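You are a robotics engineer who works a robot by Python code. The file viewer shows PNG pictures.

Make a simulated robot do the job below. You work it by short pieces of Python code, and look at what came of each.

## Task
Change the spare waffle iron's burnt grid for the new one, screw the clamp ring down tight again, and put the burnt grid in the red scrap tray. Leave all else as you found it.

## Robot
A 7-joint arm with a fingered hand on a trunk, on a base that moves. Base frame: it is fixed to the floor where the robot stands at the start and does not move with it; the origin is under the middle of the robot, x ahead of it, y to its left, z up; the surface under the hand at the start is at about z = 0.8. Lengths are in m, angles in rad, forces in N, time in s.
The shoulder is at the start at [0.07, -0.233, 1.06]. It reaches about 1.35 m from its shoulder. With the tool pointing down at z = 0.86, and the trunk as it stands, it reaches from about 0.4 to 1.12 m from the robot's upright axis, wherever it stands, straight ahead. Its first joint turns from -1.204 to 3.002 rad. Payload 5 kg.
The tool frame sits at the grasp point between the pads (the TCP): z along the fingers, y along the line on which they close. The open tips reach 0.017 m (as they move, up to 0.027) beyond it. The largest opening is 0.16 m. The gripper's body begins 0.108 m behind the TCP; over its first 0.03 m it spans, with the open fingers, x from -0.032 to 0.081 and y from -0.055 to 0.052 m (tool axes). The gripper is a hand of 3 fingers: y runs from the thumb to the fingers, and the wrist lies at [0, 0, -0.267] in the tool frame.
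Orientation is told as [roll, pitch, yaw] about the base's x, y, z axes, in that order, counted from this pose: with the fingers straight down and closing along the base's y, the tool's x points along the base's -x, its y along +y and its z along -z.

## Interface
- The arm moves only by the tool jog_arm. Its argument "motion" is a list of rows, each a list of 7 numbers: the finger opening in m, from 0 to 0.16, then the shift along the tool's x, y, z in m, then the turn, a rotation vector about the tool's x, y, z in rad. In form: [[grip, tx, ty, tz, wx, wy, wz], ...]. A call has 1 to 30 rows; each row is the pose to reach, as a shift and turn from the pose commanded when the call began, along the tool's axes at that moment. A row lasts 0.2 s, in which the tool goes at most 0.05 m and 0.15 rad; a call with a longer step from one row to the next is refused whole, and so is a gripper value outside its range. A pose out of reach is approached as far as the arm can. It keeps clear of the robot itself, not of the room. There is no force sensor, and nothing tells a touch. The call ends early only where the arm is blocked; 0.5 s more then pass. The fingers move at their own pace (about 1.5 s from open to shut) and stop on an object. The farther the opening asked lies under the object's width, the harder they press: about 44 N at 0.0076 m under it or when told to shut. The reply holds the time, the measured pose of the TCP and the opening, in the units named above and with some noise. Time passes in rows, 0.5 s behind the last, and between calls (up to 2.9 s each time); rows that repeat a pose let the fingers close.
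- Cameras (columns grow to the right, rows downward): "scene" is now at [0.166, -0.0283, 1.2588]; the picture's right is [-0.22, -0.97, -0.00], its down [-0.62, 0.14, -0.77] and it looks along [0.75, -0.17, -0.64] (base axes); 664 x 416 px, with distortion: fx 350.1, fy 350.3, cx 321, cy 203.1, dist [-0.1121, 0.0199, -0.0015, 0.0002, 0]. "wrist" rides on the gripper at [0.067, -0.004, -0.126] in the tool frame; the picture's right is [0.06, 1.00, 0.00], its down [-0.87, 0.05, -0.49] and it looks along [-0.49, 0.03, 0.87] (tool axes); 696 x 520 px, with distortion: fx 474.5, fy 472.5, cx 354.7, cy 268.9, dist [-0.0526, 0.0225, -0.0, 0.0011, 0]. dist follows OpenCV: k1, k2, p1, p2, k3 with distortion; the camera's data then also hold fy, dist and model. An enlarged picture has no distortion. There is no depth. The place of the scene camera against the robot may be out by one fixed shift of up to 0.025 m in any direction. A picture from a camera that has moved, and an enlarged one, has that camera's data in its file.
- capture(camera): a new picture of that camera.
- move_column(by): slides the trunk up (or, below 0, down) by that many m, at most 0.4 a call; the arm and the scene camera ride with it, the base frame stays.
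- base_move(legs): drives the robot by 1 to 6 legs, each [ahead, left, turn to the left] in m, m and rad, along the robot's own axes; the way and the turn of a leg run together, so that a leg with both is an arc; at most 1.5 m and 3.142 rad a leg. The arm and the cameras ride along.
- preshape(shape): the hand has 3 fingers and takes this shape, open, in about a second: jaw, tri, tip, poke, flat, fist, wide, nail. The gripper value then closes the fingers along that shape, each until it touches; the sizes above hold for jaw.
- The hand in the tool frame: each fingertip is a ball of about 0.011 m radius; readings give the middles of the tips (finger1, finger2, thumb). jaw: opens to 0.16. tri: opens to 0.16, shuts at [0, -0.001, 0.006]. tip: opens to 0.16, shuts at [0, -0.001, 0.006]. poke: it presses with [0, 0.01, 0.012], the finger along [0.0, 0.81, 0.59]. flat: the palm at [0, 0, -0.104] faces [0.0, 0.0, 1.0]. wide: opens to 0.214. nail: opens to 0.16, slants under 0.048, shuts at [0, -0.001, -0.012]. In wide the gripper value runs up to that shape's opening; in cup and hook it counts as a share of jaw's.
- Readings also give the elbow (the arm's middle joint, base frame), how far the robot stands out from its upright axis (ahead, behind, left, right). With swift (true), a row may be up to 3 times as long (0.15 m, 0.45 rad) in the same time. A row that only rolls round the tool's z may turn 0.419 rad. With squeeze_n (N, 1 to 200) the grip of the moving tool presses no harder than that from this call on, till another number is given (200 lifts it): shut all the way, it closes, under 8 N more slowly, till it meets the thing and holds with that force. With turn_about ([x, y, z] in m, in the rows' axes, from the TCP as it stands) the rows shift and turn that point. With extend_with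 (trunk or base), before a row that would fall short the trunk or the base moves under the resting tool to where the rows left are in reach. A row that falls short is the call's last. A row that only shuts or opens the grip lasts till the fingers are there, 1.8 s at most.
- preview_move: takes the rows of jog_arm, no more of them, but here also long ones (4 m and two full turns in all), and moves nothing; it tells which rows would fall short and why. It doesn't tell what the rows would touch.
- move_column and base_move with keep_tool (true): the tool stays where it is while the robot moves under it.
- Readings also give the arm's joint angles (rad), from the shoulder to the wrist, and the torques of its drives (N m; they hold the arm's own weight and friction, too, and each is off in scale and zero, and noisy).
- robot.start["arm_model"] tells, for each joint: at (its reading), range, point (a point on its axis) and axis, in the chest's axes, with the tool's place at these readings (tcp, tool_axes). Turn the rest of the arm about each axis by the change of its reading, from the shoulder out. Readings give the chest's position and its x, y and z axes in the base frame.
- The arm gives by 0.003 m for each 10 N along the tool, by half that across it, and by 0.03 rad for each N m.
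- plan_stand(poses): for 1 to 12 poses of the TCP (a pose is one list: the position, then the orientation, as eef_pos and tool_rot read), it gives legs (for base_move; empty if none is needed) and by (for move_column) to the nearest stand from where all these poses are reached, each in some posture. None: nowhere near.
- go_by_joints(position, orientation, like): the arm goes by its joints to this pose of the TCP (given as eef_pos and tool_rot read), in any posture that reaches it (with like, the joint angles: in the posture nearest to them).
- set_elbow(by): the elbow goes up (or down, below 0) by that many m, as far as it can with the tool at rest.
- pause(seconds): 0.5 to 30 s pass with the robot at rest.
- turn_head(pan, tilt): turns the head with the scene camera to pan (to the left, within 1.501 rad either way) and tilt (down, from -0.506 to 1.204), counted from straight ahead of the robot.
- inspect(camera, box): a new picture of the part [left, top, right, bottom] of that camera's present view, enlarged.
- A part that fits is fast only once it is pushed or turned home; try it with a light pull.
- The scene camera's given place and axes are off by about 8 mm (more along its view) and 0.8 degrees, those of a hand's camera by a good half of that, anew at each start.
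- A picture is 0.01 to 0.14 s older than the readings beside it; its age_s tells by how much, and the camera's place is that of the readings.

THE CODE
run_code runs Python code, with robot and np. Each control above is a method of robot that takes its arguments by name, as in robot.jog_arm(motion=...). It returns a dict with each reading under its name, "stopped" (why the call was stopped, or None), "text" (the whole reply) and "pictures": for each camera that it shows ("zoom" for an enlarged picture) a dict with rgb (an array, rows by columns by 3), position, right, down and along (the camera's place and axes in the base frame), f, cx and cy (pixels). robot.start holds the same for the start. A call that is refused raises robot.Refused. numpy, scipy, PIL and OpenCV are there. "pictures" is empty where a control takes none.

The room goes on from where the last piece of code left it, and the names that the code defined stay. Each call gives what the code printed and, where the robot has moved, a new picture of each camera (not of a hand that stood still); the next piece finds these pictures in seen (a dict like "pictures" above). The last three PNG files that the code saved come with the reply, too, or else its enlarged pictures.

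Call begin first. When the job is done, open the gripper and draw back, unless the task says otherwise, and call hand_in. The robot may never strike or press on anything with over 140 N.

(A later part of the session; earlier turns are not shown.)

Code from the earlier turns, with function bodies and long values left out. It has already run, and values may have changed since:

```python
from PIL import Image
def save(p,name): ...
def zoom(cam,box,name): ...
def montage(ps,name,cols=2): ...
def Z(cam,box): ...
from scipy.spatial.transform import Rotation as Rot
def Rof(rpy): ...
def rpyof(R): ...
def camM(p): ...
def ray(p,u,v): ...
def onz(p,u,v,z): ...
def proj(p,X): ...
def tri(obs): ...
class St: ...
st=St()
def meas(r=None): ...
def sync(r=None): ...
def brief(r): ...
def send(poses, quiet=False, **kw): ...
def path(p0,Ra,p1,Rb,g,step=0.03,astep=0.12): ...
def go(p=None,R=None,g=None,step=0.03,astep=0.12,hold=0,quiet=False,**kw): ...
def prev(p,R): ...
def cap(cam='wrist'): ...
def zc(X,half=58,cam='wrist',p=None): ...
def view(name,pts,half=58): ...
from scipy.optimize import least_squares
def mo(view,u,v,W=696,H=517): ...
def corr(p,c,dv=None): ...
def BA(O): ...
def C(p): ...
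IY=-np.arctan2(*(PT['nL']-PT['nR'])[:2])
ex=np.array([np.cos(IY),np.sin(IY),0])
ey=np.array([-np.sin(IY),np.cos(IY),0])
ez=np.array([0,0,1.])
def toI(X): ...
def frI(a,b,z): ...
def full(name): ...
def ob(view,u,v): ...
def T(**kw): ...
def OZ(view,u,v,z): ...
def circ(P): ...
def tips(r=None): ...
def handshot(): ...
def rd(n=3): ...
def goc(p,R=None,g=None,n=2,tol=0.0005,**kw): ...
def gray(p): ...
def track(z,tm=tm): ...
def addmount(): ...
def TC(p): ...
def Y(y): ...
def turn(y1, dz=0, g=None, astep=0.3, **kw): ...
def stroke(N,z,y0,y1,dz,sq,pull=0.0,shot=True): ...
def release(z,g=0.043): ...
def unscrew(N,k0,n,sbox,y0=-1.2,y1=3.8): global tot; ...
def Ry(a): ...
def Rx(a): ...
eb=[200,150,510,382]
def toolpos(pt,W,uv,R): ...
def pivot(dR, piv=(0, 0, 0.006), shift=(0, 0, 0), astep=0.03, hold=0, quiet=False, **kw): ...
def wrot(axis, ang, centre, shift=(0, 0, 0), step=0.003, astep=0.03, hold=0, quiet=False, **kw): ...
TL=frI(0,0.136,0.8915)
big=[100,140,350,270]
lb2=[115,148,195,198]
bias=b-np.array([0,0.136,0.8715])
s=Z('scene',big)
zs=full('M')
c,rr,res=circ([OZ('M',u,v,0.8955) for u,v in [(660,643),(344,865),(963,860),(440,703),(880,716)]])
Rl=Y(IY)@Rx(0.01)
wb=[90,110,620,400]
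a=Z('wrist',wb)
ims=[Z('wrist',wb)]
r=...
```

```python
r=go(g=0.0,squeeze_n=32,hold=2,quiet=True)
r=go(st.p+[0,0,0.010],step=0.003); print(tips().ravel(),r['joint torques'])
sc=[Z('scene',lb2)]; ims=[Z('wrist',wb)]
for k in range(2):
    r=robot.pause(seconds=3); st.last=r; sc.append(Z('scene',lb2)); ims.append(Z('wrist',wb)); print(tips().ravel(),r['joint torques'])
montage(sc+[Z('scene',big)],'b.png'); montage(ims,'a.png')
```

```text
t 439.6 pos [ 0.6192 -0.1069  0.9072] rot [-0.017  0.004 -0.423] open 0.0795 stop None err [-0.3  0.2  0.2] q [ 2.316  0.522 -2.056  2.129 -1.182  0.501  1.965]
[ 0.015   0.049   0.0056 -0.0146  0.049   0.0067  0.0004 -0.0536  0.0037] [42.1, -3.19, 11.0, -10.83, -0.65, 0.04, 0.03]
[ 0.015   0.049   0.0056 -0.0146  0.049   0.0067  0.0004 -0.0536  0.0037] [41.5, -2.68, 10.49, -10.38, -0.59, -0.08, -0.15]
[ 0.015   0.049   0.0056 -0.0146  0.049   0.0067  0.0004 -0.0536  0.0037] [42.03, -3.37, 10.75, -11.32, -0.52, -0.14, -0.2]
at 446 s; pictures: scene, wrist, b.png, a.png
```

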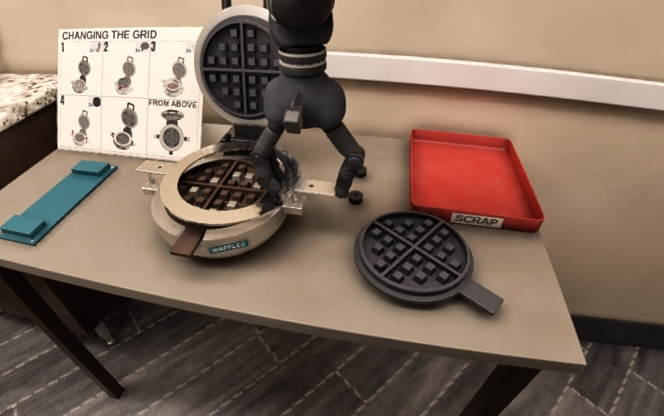

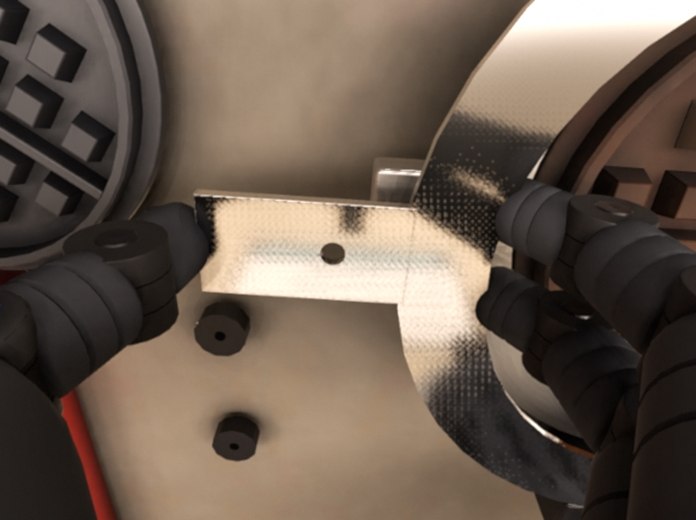

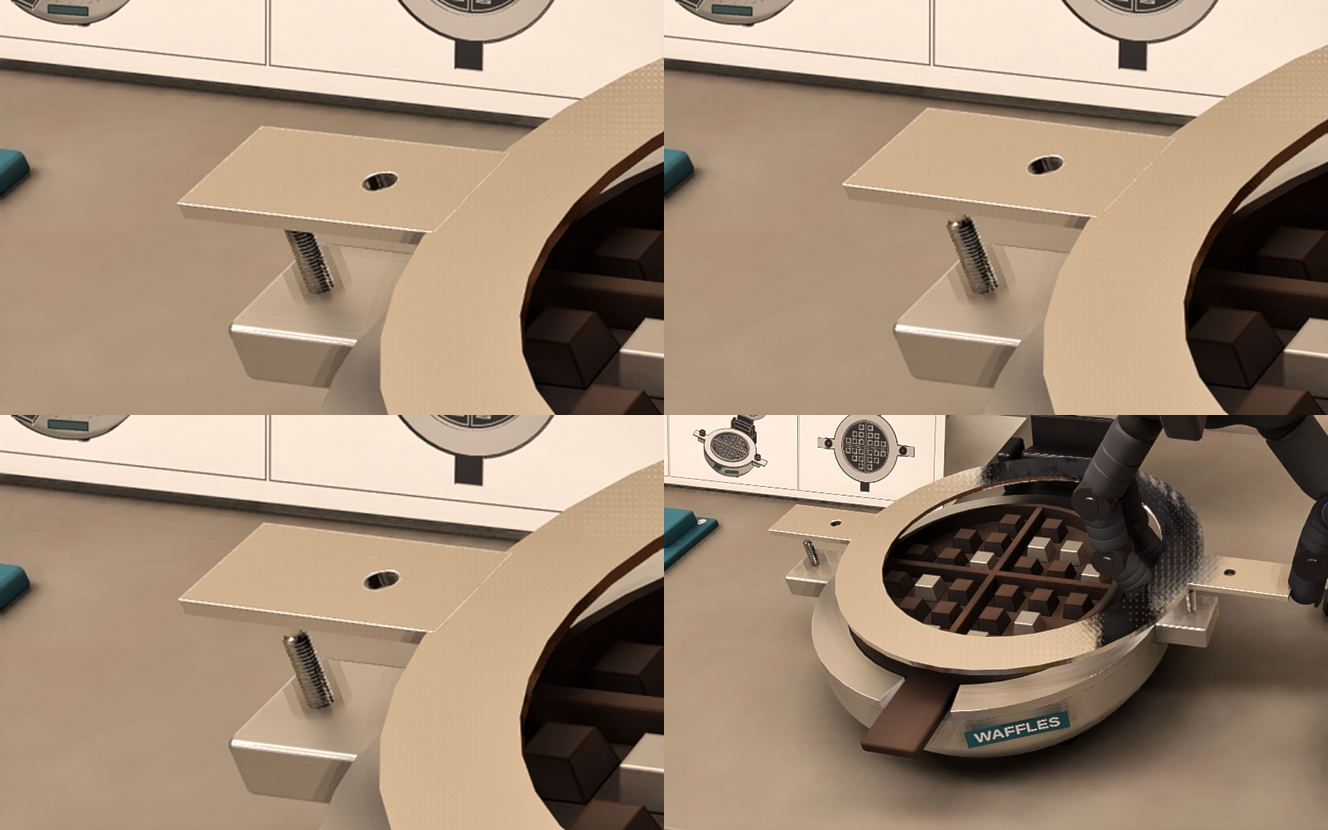

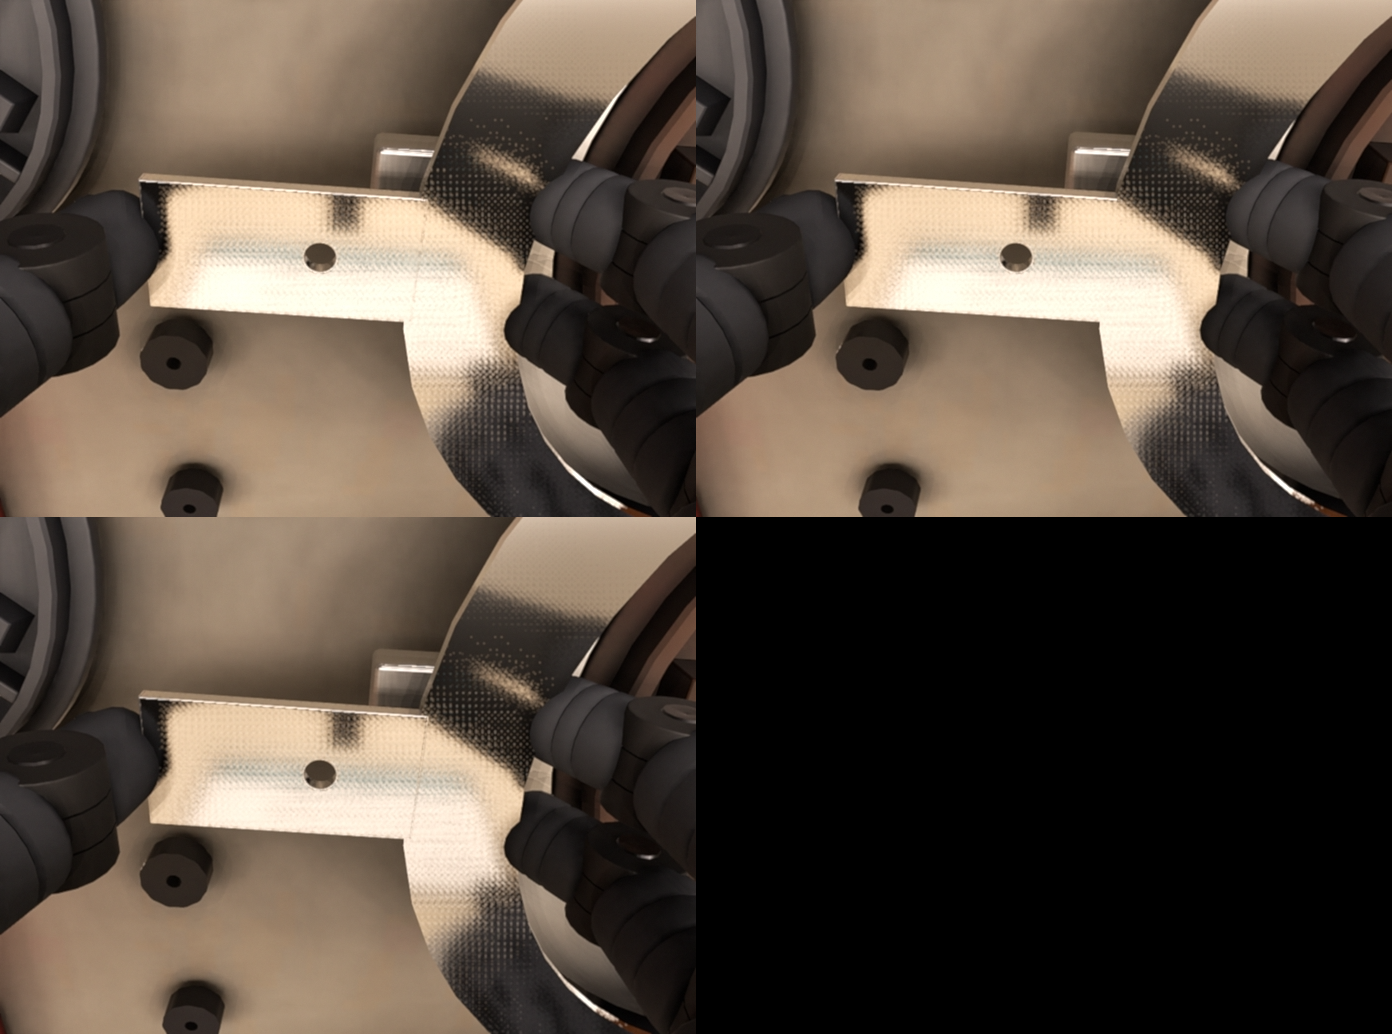

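```python
print('counter edge',[toI(OZ('J',400,1030,z)) for z in (0.85,0.9,0.95)])
go(frI(-0.015,-0.157,0.93),step=0.005,quiet=True)
r=go(frI(-0.015,0.05,0.93),step=0.012); print(tips().ravel())
r=go(frI(-0.011,0.257,0.93),step=0.012); print(tips().ravel())
robot.turn_head(pan=0.25,tilt=0.6)
r=go(frI(-0.011,0.257,0.86),step=0.006,hold=1)
montage([Z('wrist',wb),zc(frI(-0.011,0.36,0.84),130,cam='scene')],'a.png')
```

```text
counter edge [array([0.0846, 0.6953, 0.85  ]), array([0.0586, 0.6152, 0.9   ]), array([0.0326, 0.535 , 0.95  ])]
t 451.1 pos [0.6915 0.0866 0.928 ] rot [-0.007  0.001 -0.43 ] open 0.0573 stop None err [-0.5 -0.7 -2. ] q [ 2.25   0.18  -1.988  1.785 -1.159  0.592  2.018]
[ 0.0149  0.0337  0.0041 -0.0153  0.0336  0.0045 -0.0002 -0.0403  0.0034]
t 455.2 pos [0.7802 0.2742 0.9306] rot [-0.009  0.001 -0.43 ] open 0.0569 stop None err [-1.1  0.1  0.6] q [ 2.189 -0.206 -2.058  1.234 -1.192  0.768  1.866]
[ 0.0152  0.0357  0.0041 -0.0149  0.0354  0.0037  0.0009 -0.0398  0.0025]
t 459.4 pos [0.7795 0.2748 0.8589] rot [-0.007  0.001 -0.43 ] open 0.0568 stop None err [-1.8  0.7 -1.1] q [ 2.11  -0.199 -2.068  1.281 -1.136  0.674  1.923]
at 459 s; pictures: scene, wrist, a.png
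```

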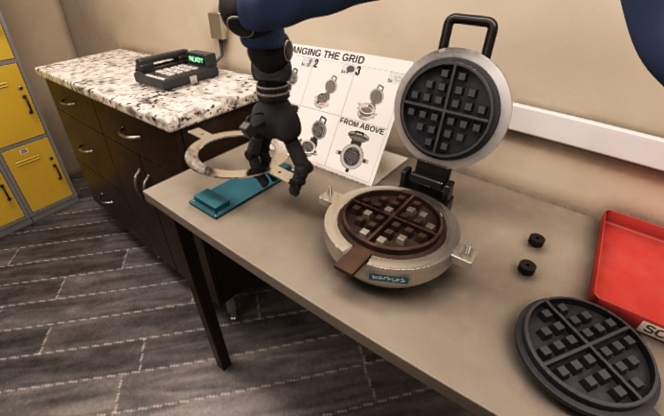

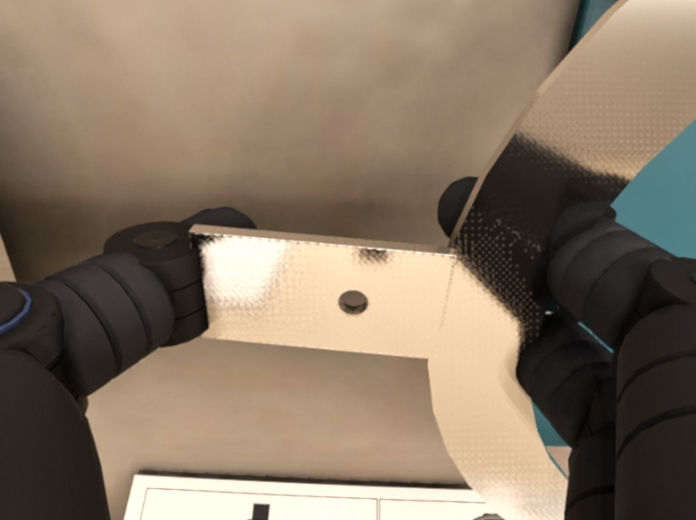

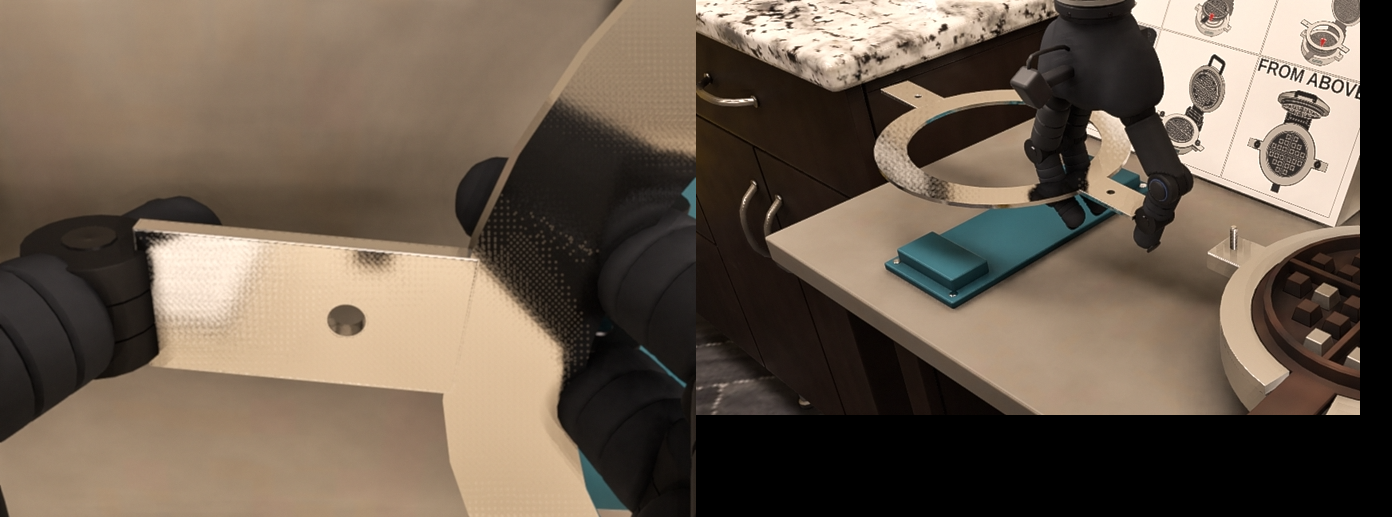

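```python
def pnp(obs,x0):
    # obs: list of (cam, modelpt, uv, weight); pose = (t, rotvec) of model in the cams' frame
    def f(x):
        R=Rot.from_rotvec(x[3:]).as_matrix()@x0[1]
        return np.concatenate([(proj(c,x[:3]+R@np.array(m))[0]-uv)*w for c,m,uv,w in obs])
    s=least_squares(f,np.r_[x0[0],0,0,0],x_scale=[.001]*3+[.01]*3)
    return s.x[:3],Rot.from_rotvec(s.x[3:]).as_matrix()@x0[1],s.fun.round(1)
RI=np.array([ex,ey,ez]).T
a=Z('wrist',wb); ca=C(a)
obs=[(ca,(-0.016,-0.176,0),(134,232),1),(ca,(0.016,-0.176,0),(158,365),1),(ca,(0,-0.136,0),(346,320),1),(ca,(0.016,-0.1146,0),(443,394),1),(ca,(-0.016,-0.1146,0),(479,260),1)]
t,R,res=pnp(obs,(frI(-0.011,0.39,0.9),RI)); print(toI(t),Rot.from_matrix(RI.T@R).as_rotvec(),res)
for m in [(0,-0.176,0),(0,-0.087,0),(0,0.176,0),(0.116,0,0),(-0.116,0,0)]: print(m,toI(t+R@np.array(m)))
s=zc(frI(-0.011,0.38,0.88),90,cam='scene'); 
from PIL import ImageDraw
def ringpts(t,R):
    an=np.linspace(0,2*np.pi,60); P=[(r*np.cos(x),r*np.sin(x),0) for r in (0.0875,0.116) for x in an]+[(sx*0.016,sy*0.176,0) for sx in(-1,1) for sy in (-1,1)]+[(0,0.136,0),(0,-0.136,0)]
    return t+np.array(P)@R.T
def overlay(p,P,name=None,cam=None,col=(0,255,0)):
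    im=Image.fromarray(p['rgb'].copy()); d=ImageDraw.Draw(im)
    for u,v in proj(cam or p,P): d.ellipse([u-1.5,v-1.5,u+1.5,v+1.5],fill=col)
    if name: im.save(name)
    return np.array(im)
sbias=bias[0]*ex+bias[1]*ey
montage([overlay(s,ringpts(t,R)+sbias),overlay(a,ringpts(t,R),cam=ca)],'a.png')
print(st.last['text'])
```

```text
[-0.0112  0.3947  0.8934] [ 0.0638  0.0747 -0.0051] [ 0.8 -0.9 -3.3 -0.8  3.3  1.5  4.2 -1.8 -4.7  1.7]
(0, -0.176, 0) [-0.0125  0.2191  0.8823]
(0, -0.087, 0) [-0.0119  0.3079  0.8879]
(0, 0.176, 0) [-0.0099  0.5703  0.9046]
(0.116, 0, 0) [0.1044 0.3944 0.8848]
(-0.116, 0, 0) [-0.1269  0.395   0.9021]
time: 459.4
eef_pos: [0.7795, 0.2748, 0.8589]
tool_rot: [-0.007, 0.001, -0.43]
opening: 0.0568
shape: jaw
fingertips: [[0.0152, 0.0357, 0.0041], [-0.0149, 0.0354, 0.0037], [0.0009, -0.0398, 0.0025]]
joint angles: [2.11, -0.199, -2.068, 1.281, -1.136, 0.674, 1.923]
joint torques: [53.55, 14.04, 9.66, -14.85, -0.37, -0.14, -0.24]
elbow: [0.5464, -0.0883, 1.3214]
joints allow a turn about the tool's z of: [1.222, -1.92]
trunk travel left (down, up): [-0.45, 0.49]
robot x, y, heading: [0.0005, -0.0003, 0.001]
stands out: [0.84, 0.28, 0.361, 0.315]
chest position: [0.0055, -0.001, 1.0571]
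chest axes: [[1.0, 0.0, -0.005], [0.0, 1.0, 0.0002], [0.005, -0.0002, 1.0]]
head pan, tilt: [0.248, 0.599]
at 459 s; pictures: a.png
```

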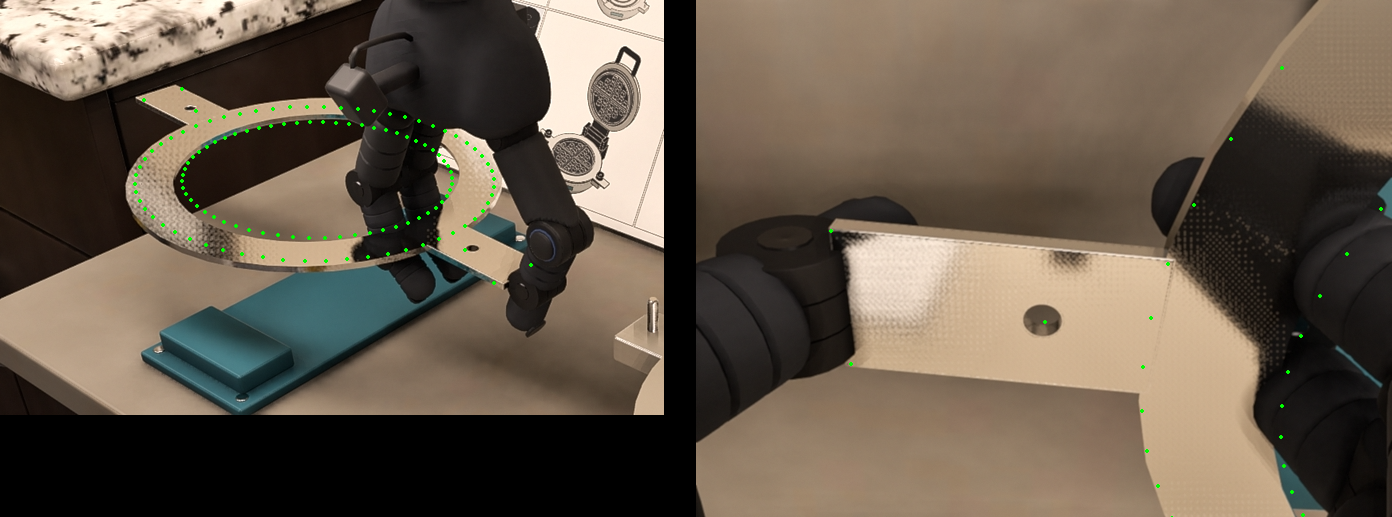

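```python
sbx=[170,110,350,225]
r=wrot(ex,-0.16,st.p.copy(),shift=-0.010*ey,astep=0.02); print(tips().ravel())
ims=[Z('wrist',wb)]; sc=[Z('scene',sbx)]
for zz in [0.84,0.83,0.826]:
    r=go([st.p[0],st.p[1],zz],step=0.004,hold=1); print(tips().ravel(),r['joint torques']); ims.append(Z('wrist',wb)); sc.append(Z('scene',sbx))
montage(ims,'a.png'); montage(sc,'b.png')
```

```text
t 462.0 pos [0.7763 0.2651 0.8575] rot [-0.169  0.003 -0.426] open 0.0568 stop None err [-0.8  0.1 -2.5] q [ 2.133 -0.328 -2.189  1.143 -1.255  0.852  1.782]
[ 0.0152  0.0357  0.0041 -0.0149  0.0354  0.0037  0.0009 -0.0398  0.0025]
t 463.3 pos [0.777  0.2649 0.8389] rot [-0.169  0.003 -0.426] open 0.0568 stop None err [-0.1 -0.1 -1.1] q [ 2.107 -0.323 -2.185  1.15  -1.246  0.82   1.798]
[ 0.0152  0.0357  0.0041 -0.0149  0.0354  0.0037  0.0009 -0.0398  0.0025] [54.33, 17.02, 5.41, -17.02, -1.15, -0.07, -0.13]
t 464.3 pos [0.777  0.2642 0.8286] rot [-0.169  0.003 -0.426] open 0.0567 stop None err [-0.1 -0.8 -1.4] q [ 2.091 -0.323 -2.185  1.152 -1.243  0.806  1.803]
[ 0.0145  0.0346  0.005  -0.0149  0.0354  0.0037  0.0009 -0.0398  0.0025] [53.52, 16.69, 5.94, -16.87, -1.21, -0.09, -0.14]
t 465.0 pos [0.776  0.2652 0.8247] rot [-0.169  0.003 -0.426] open 0.0568 stop None err [-1.1  0.2 -1.3] q [ 2.086 -0.323 -2.183  1.154 -1.241  0.799  1.806]
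[ 0.0145  0.0346  0.005  -0.0149  0.0354  0.0037  0.0009 -0.0398  0.0025] [53.13, 15.2, 6.39, -16.27, -1.39, -0.11, 0.05]
at 465 s; pictures: scene, wrist, a.png, b.png
```

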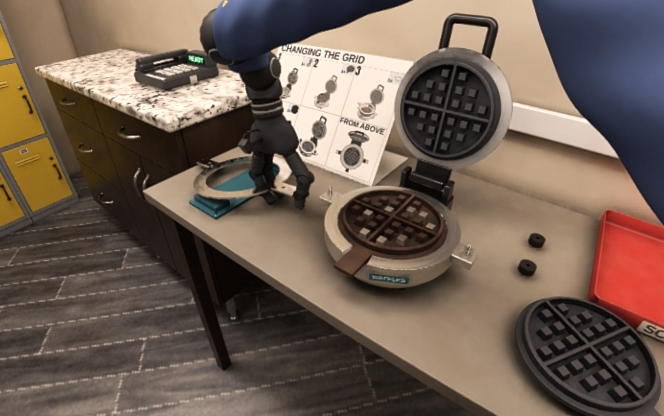

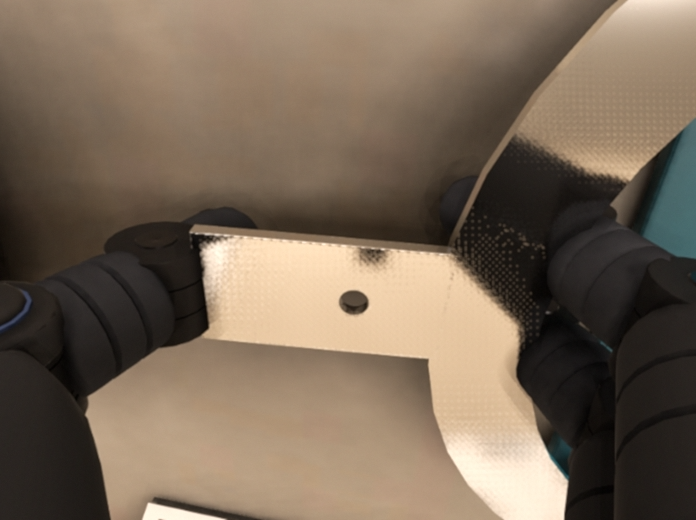

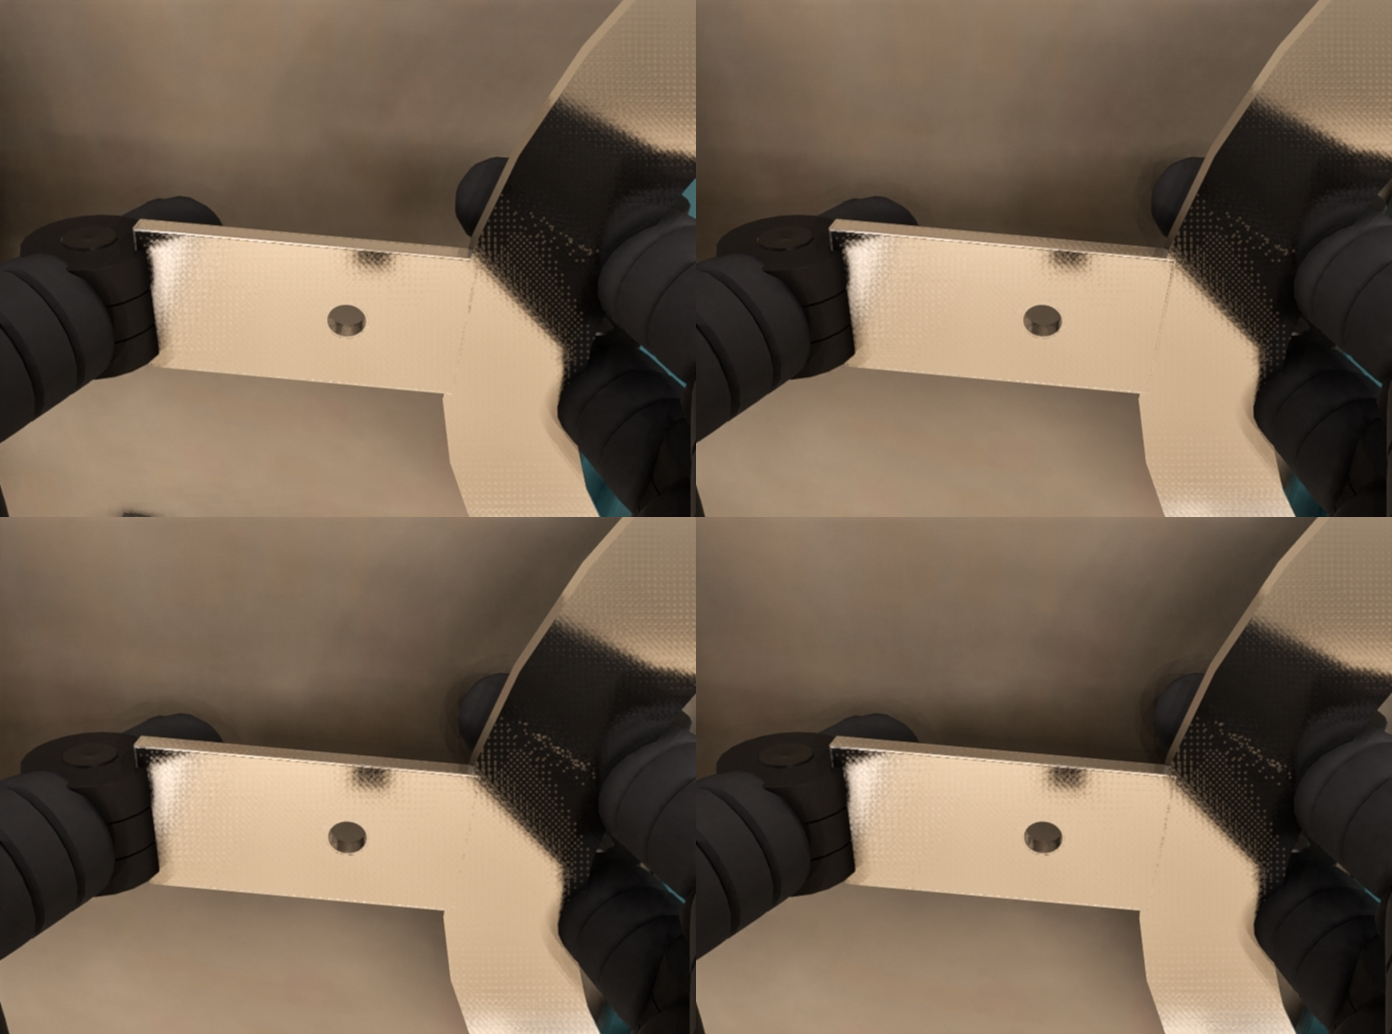

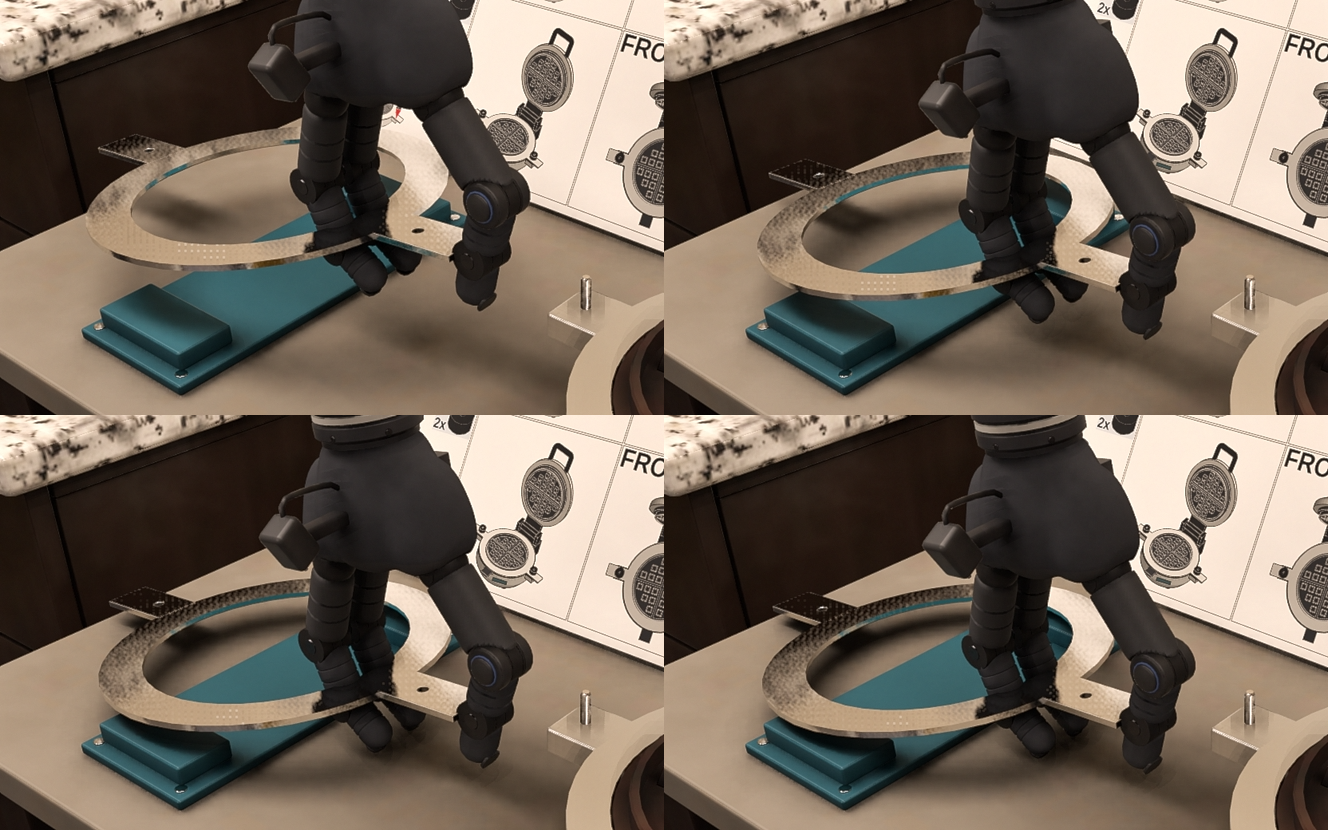

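```python
fb=st.p+st.R@np.array([0,0.0355,0.004])
r=wrot(ex,-0.045,fb,astep=0.01,hold=1); print(tips().ravel(),r['joint torques'])
ims=[Z('wrist',wb)]; sc=[Z('scene',sbx)]
r=go(g=0.0,squeeze_n=8,hold=3); print(tips().ravel(),r['joint torques']); ims.append(Z('wrist',wb)); sc.append(Z('scene',sbx))
r=go(st.p+[0,0,0.002],g=0.061,hold=3); print(tips().ravel(),r['joint torques']); ims.append(Z('wrist',wb)); sc.append(Z('scene',sbx))
montage(ims,'a.png'); montage(sc,'b.png')
```

```text
t 466.3 pos [0.7766 0.2647 0.8275] rot [-0.211  0.    -0.426] open 0.0568 stop None err [-0.7 -0.8 -0. ] q [ 2.107 -0.372 -2.248  1.11  -1.248  0.88   1.773]
[ 0.0145  0.0346  0.005  -0.0149  0.0354  0.0037  0.0009 -0.0398  0.0025] [52.3, 16.15, 3.87, -18.15, -1.43, 0.08, -0.15]
t 467.6 pos [0.7765 0.2651 0.827 ] rot [-0.213  0.    -0.426] open 0.058 stop None err [-0.8 -0.4 -0.5] q [ 2.105 -0.375 -2.25   1.107 -1.248  0.881  1.773]
[ 0.014   0.0376  0.0059 -0.0152  0.0367  0.0066  0.0001 -0.0414  0.0044] [51.47, 15.63, 4.94, -16.18, -1.65, 0.01, -0.2]
t 468.9 pos [0.7762 0.2651 0.8282] rot [-0.216 -0.001 -0.427] open 0.0614 stop None err [-1.1 -0.4 -1.3] q [ 2.107 -0.379 -2.251  1.103 -1.253  0.887  1.768]
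[ 0.0152  0.0388  0.0058 -0.0141  0.0389  0.0064  0.     -0.0442  0.0041] [49.07, 15.93, 3.96, -16.89, -1.63, 0.06, -0.25]
at 469 s; pictures: scene, wrist, a.png, b.png
```

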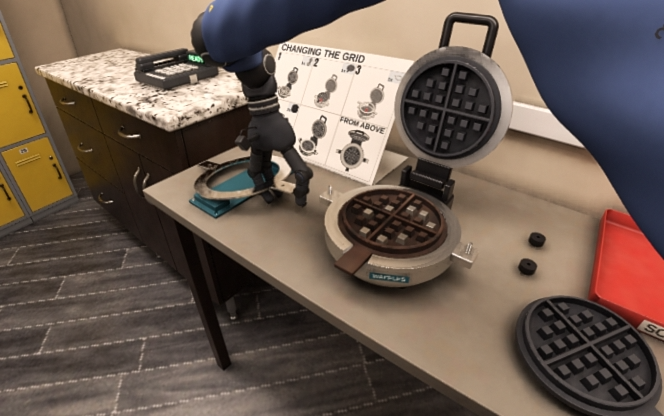

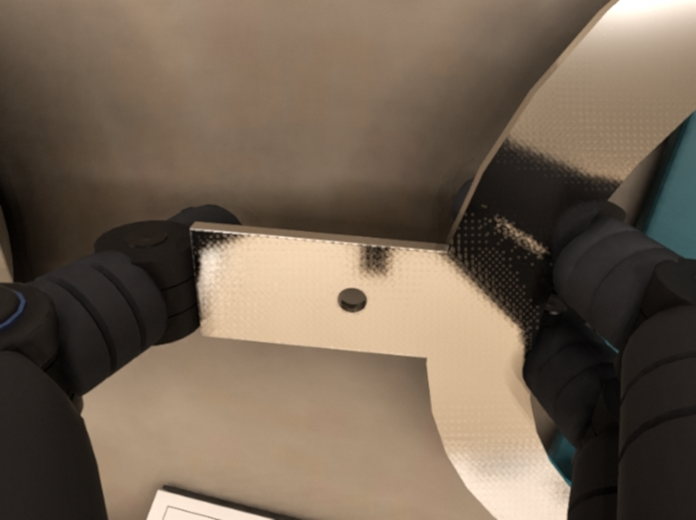

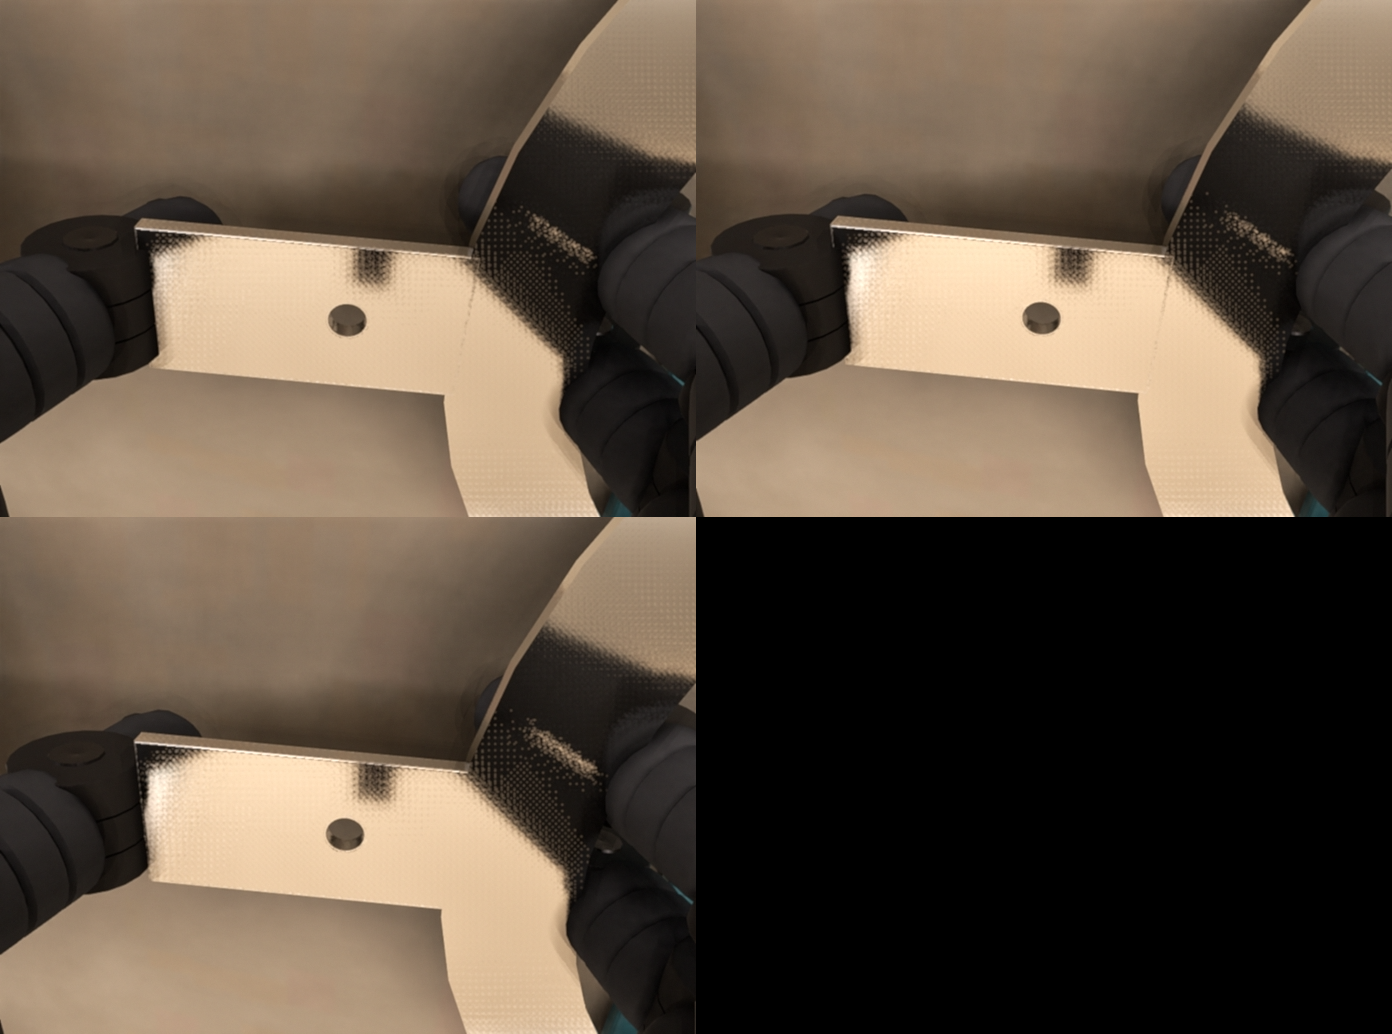

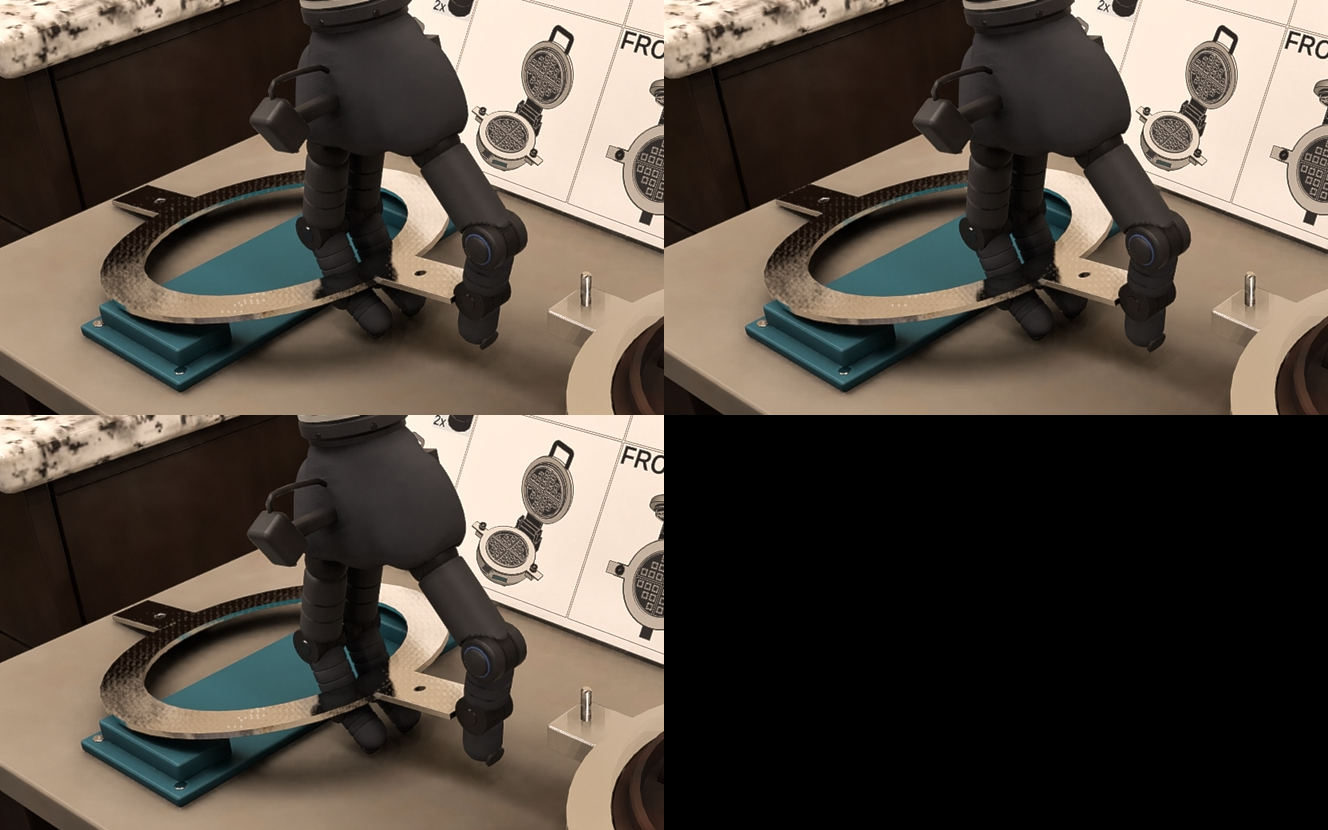

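```python
sc=[]
for g,ro in [(0.066,0.19),(0.071,0.155),(0.076,0.12),(0.082,0.08),(0.089,0.04),(0.10,0.0)]:
    zt=0.8165+0.006+(g/2+0.011)*np.sin(ro)
    r=go([st.p[0],st.p[1],zt],Y(IY)@Rx(ro),g=g,astep=0.012,hold=1); print(tips().ravel(),r['joint torques']); sc.append(Z('scene',sbx))
montage(sc,'b.png')
```

```text
t 469.9 pos [0.7781 0.2643 0.8291] rot [-0.192 -0.004 -0.426] open 0.0654 stop None err [ 0.8 -1.2 -1.7] q [ 2.107 -0.349 -2.224  1.133 -1.236  0.848  1.794]
[ 0.0159  0.0413  0.0065 -0.0155  0.0425  0.0062  0.0001 -0.0456  0.0043] [51.78, 15.35, 4.71, -14.87, -1.73, -0.03, -0.27]
t 471.1 pos [0.7763 0.2648 0.8277] rot [-0.157 -0.001 -0.426] open 0.0721 stop None err [-1.  -0.7 -2. ] q [ 2.101 -0.314 -2.187  1.171 -1.213  0.803  1.827]
[ 0.0146  0.0469  0.0062 -0.0155  0.0467  0.0066 -0.0009 -0.0477  0.0053] [50.93, 15.24, 6.27, -15.23, -1.53, -0.07, -0.17]
t 472.0 pos [0.7749 0.2651 0.8285] rot [-0.121  0.001 -0.426] open 0.0762 stop None err [-2.4 -0.4  0.1] q [ 2.098 -0.279 -2.152  1.211 -1.189  0.756  1.861]
[ 0.0151  0.0494  0.0059 -0.0147  0.0493  0.006   0.0002 -0.05    0.005 ] [53.78, 13.92, 6.2, -14.28, -1.2, -0.17, -0.1]
t 473.3 pos [0.7762 0.2653 0.8249] rot [-0.08   0.002 -0.423] open 0.0818 stop None err [-1.1 -0.2 -1.8] q [ 2.087 -0.241 -2.121  1.251 -1.159  0.705  1.892]
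[ 0.0157  0.0517  0.0062 -0.0149  0.052   0.0064 -0.0001 -0.0525  0.0042] [52.12, 12.74, 6.82, -14.22, -1.01, -0.04, -0.09]
t 474.6 pos [0.7767 0.2662 0.8237] rot [-0.042  0.    -0.425] open 0.0889 stop None err [-0.6  0.7 -1. ] q [ 2.08  -0.208 -2.094  1.292 -1.134  0.658  1.92 ]
[ 0.0149  0.0553  0.0061 -0.0144  0.0544  0.0058  0.0007 -0.0564  0.0053] [51.83, 13.99, 8.27, -12.51, -0.98, -0.19, -0.06]
t 475.8 pos [0.7761 0.2651 0.8229] rot [-0.002  0.003 -0.423] open 0.0979 stop None err [-1.2 -0.4  0.4] q [ 2.073 -0.171 -2.07   1.332 -1.107  0.614  1.946]
[ 0.0152  0.0599  0.0059 -0.0149  0.0602  0.0061  0.0001 -0.0623  0.0054] [51.42, 12.08, 9.21, -11.98, -0.9, 0.03, -0.16]
at 476 s; pictures: scene, wrist, b.png
```

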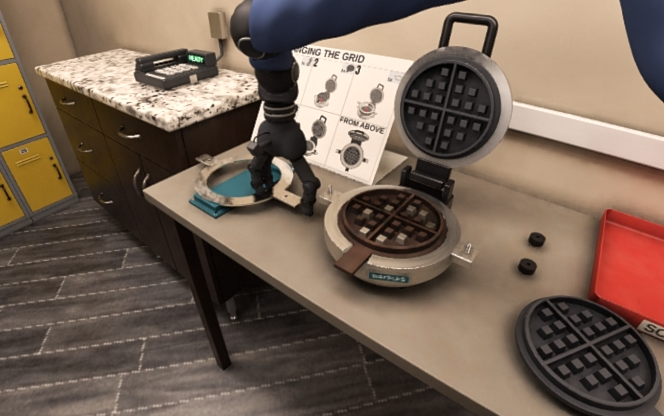

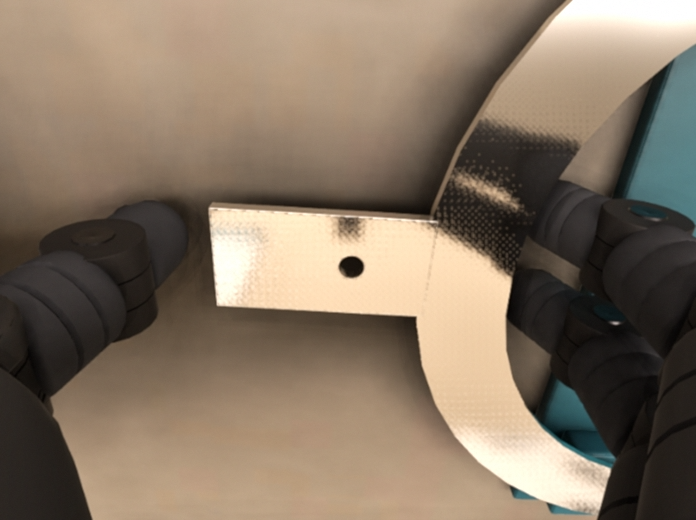

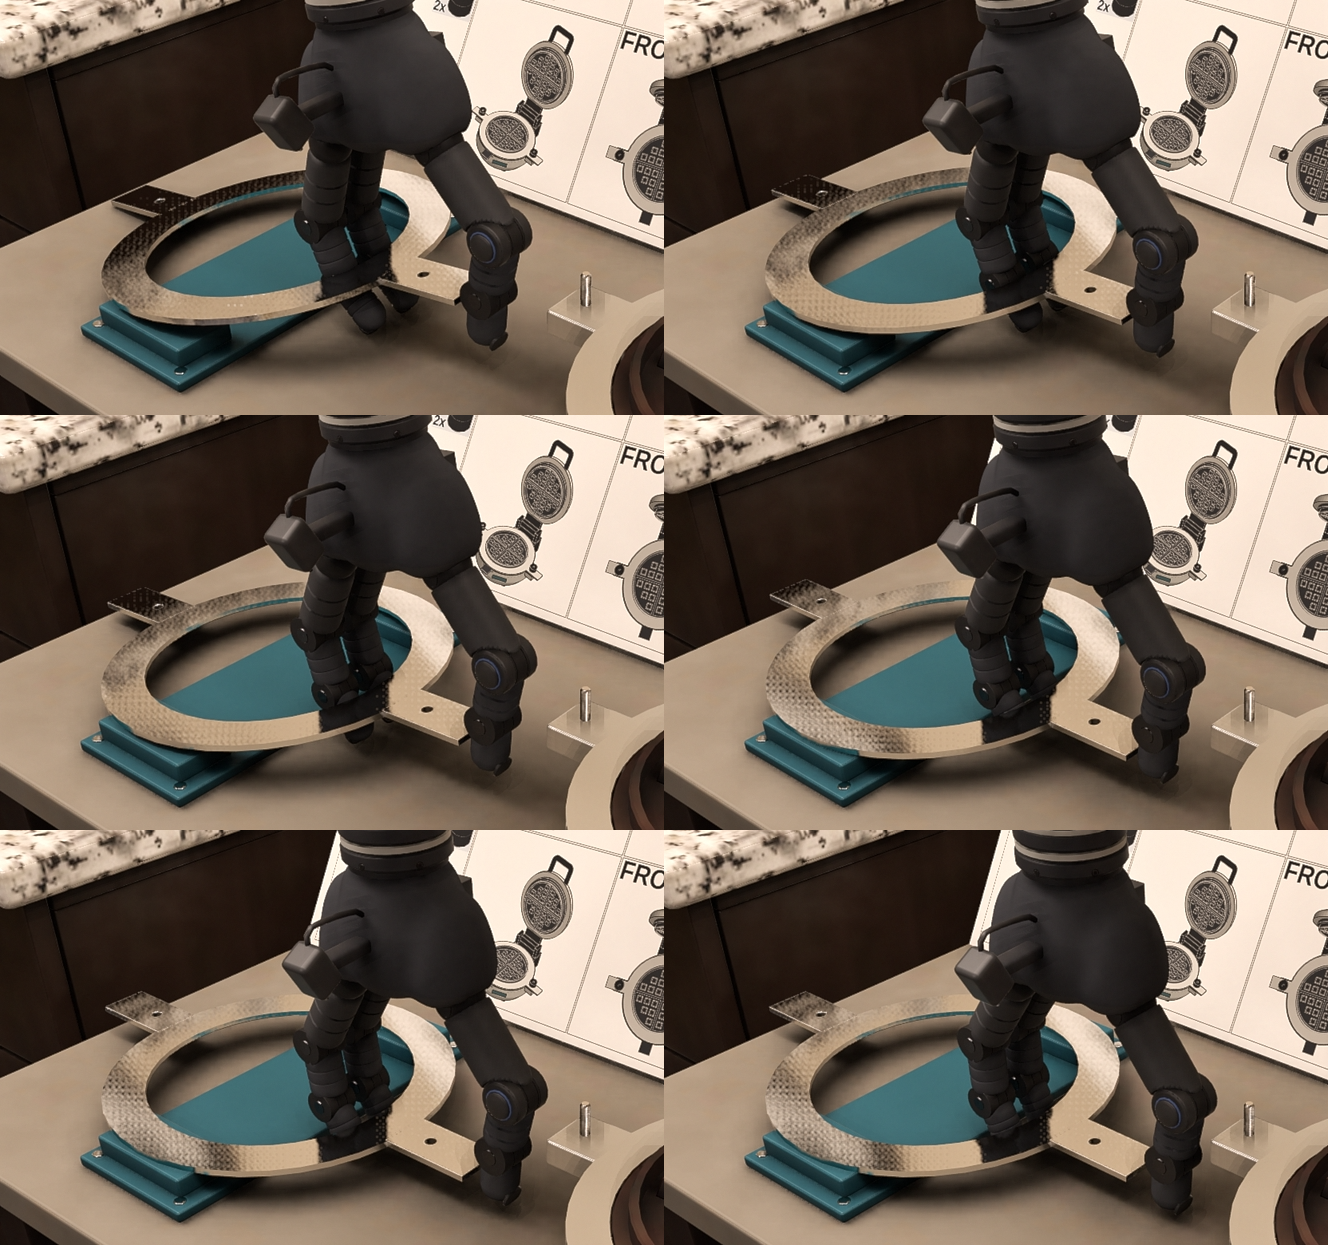

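```python
go(st.p+0.003*ey+0.002*ez,g=0.104,hold=2,quiet=True)
go(st.p+0.04*ez,step=0.005,quiet=True); a=Z('scene',sbx)
go(frI(-0.02,0.25,0.97),quiet=True)
robot.turn_head(pan=-0.225,tilt=0.684)
go(frI(-0.04,0.0,0.99),Y(IY),quiet=True)
r=robot.preshape(shape='wide'); st.g=0.214; st.last=r; print(tips())
montage(full('N'),'b.png'); montage([a,Z('scene',[120,140,330,270])],'a.png')
```

```text
[[ 0.0148  0.1179 -0.0111]
 [-0.0154  0.117  -0.0105]
 [-0.0007 -0.1182 -0.0136]]
at 485 s; pictures: scene, wrist, b.png, a.png
```

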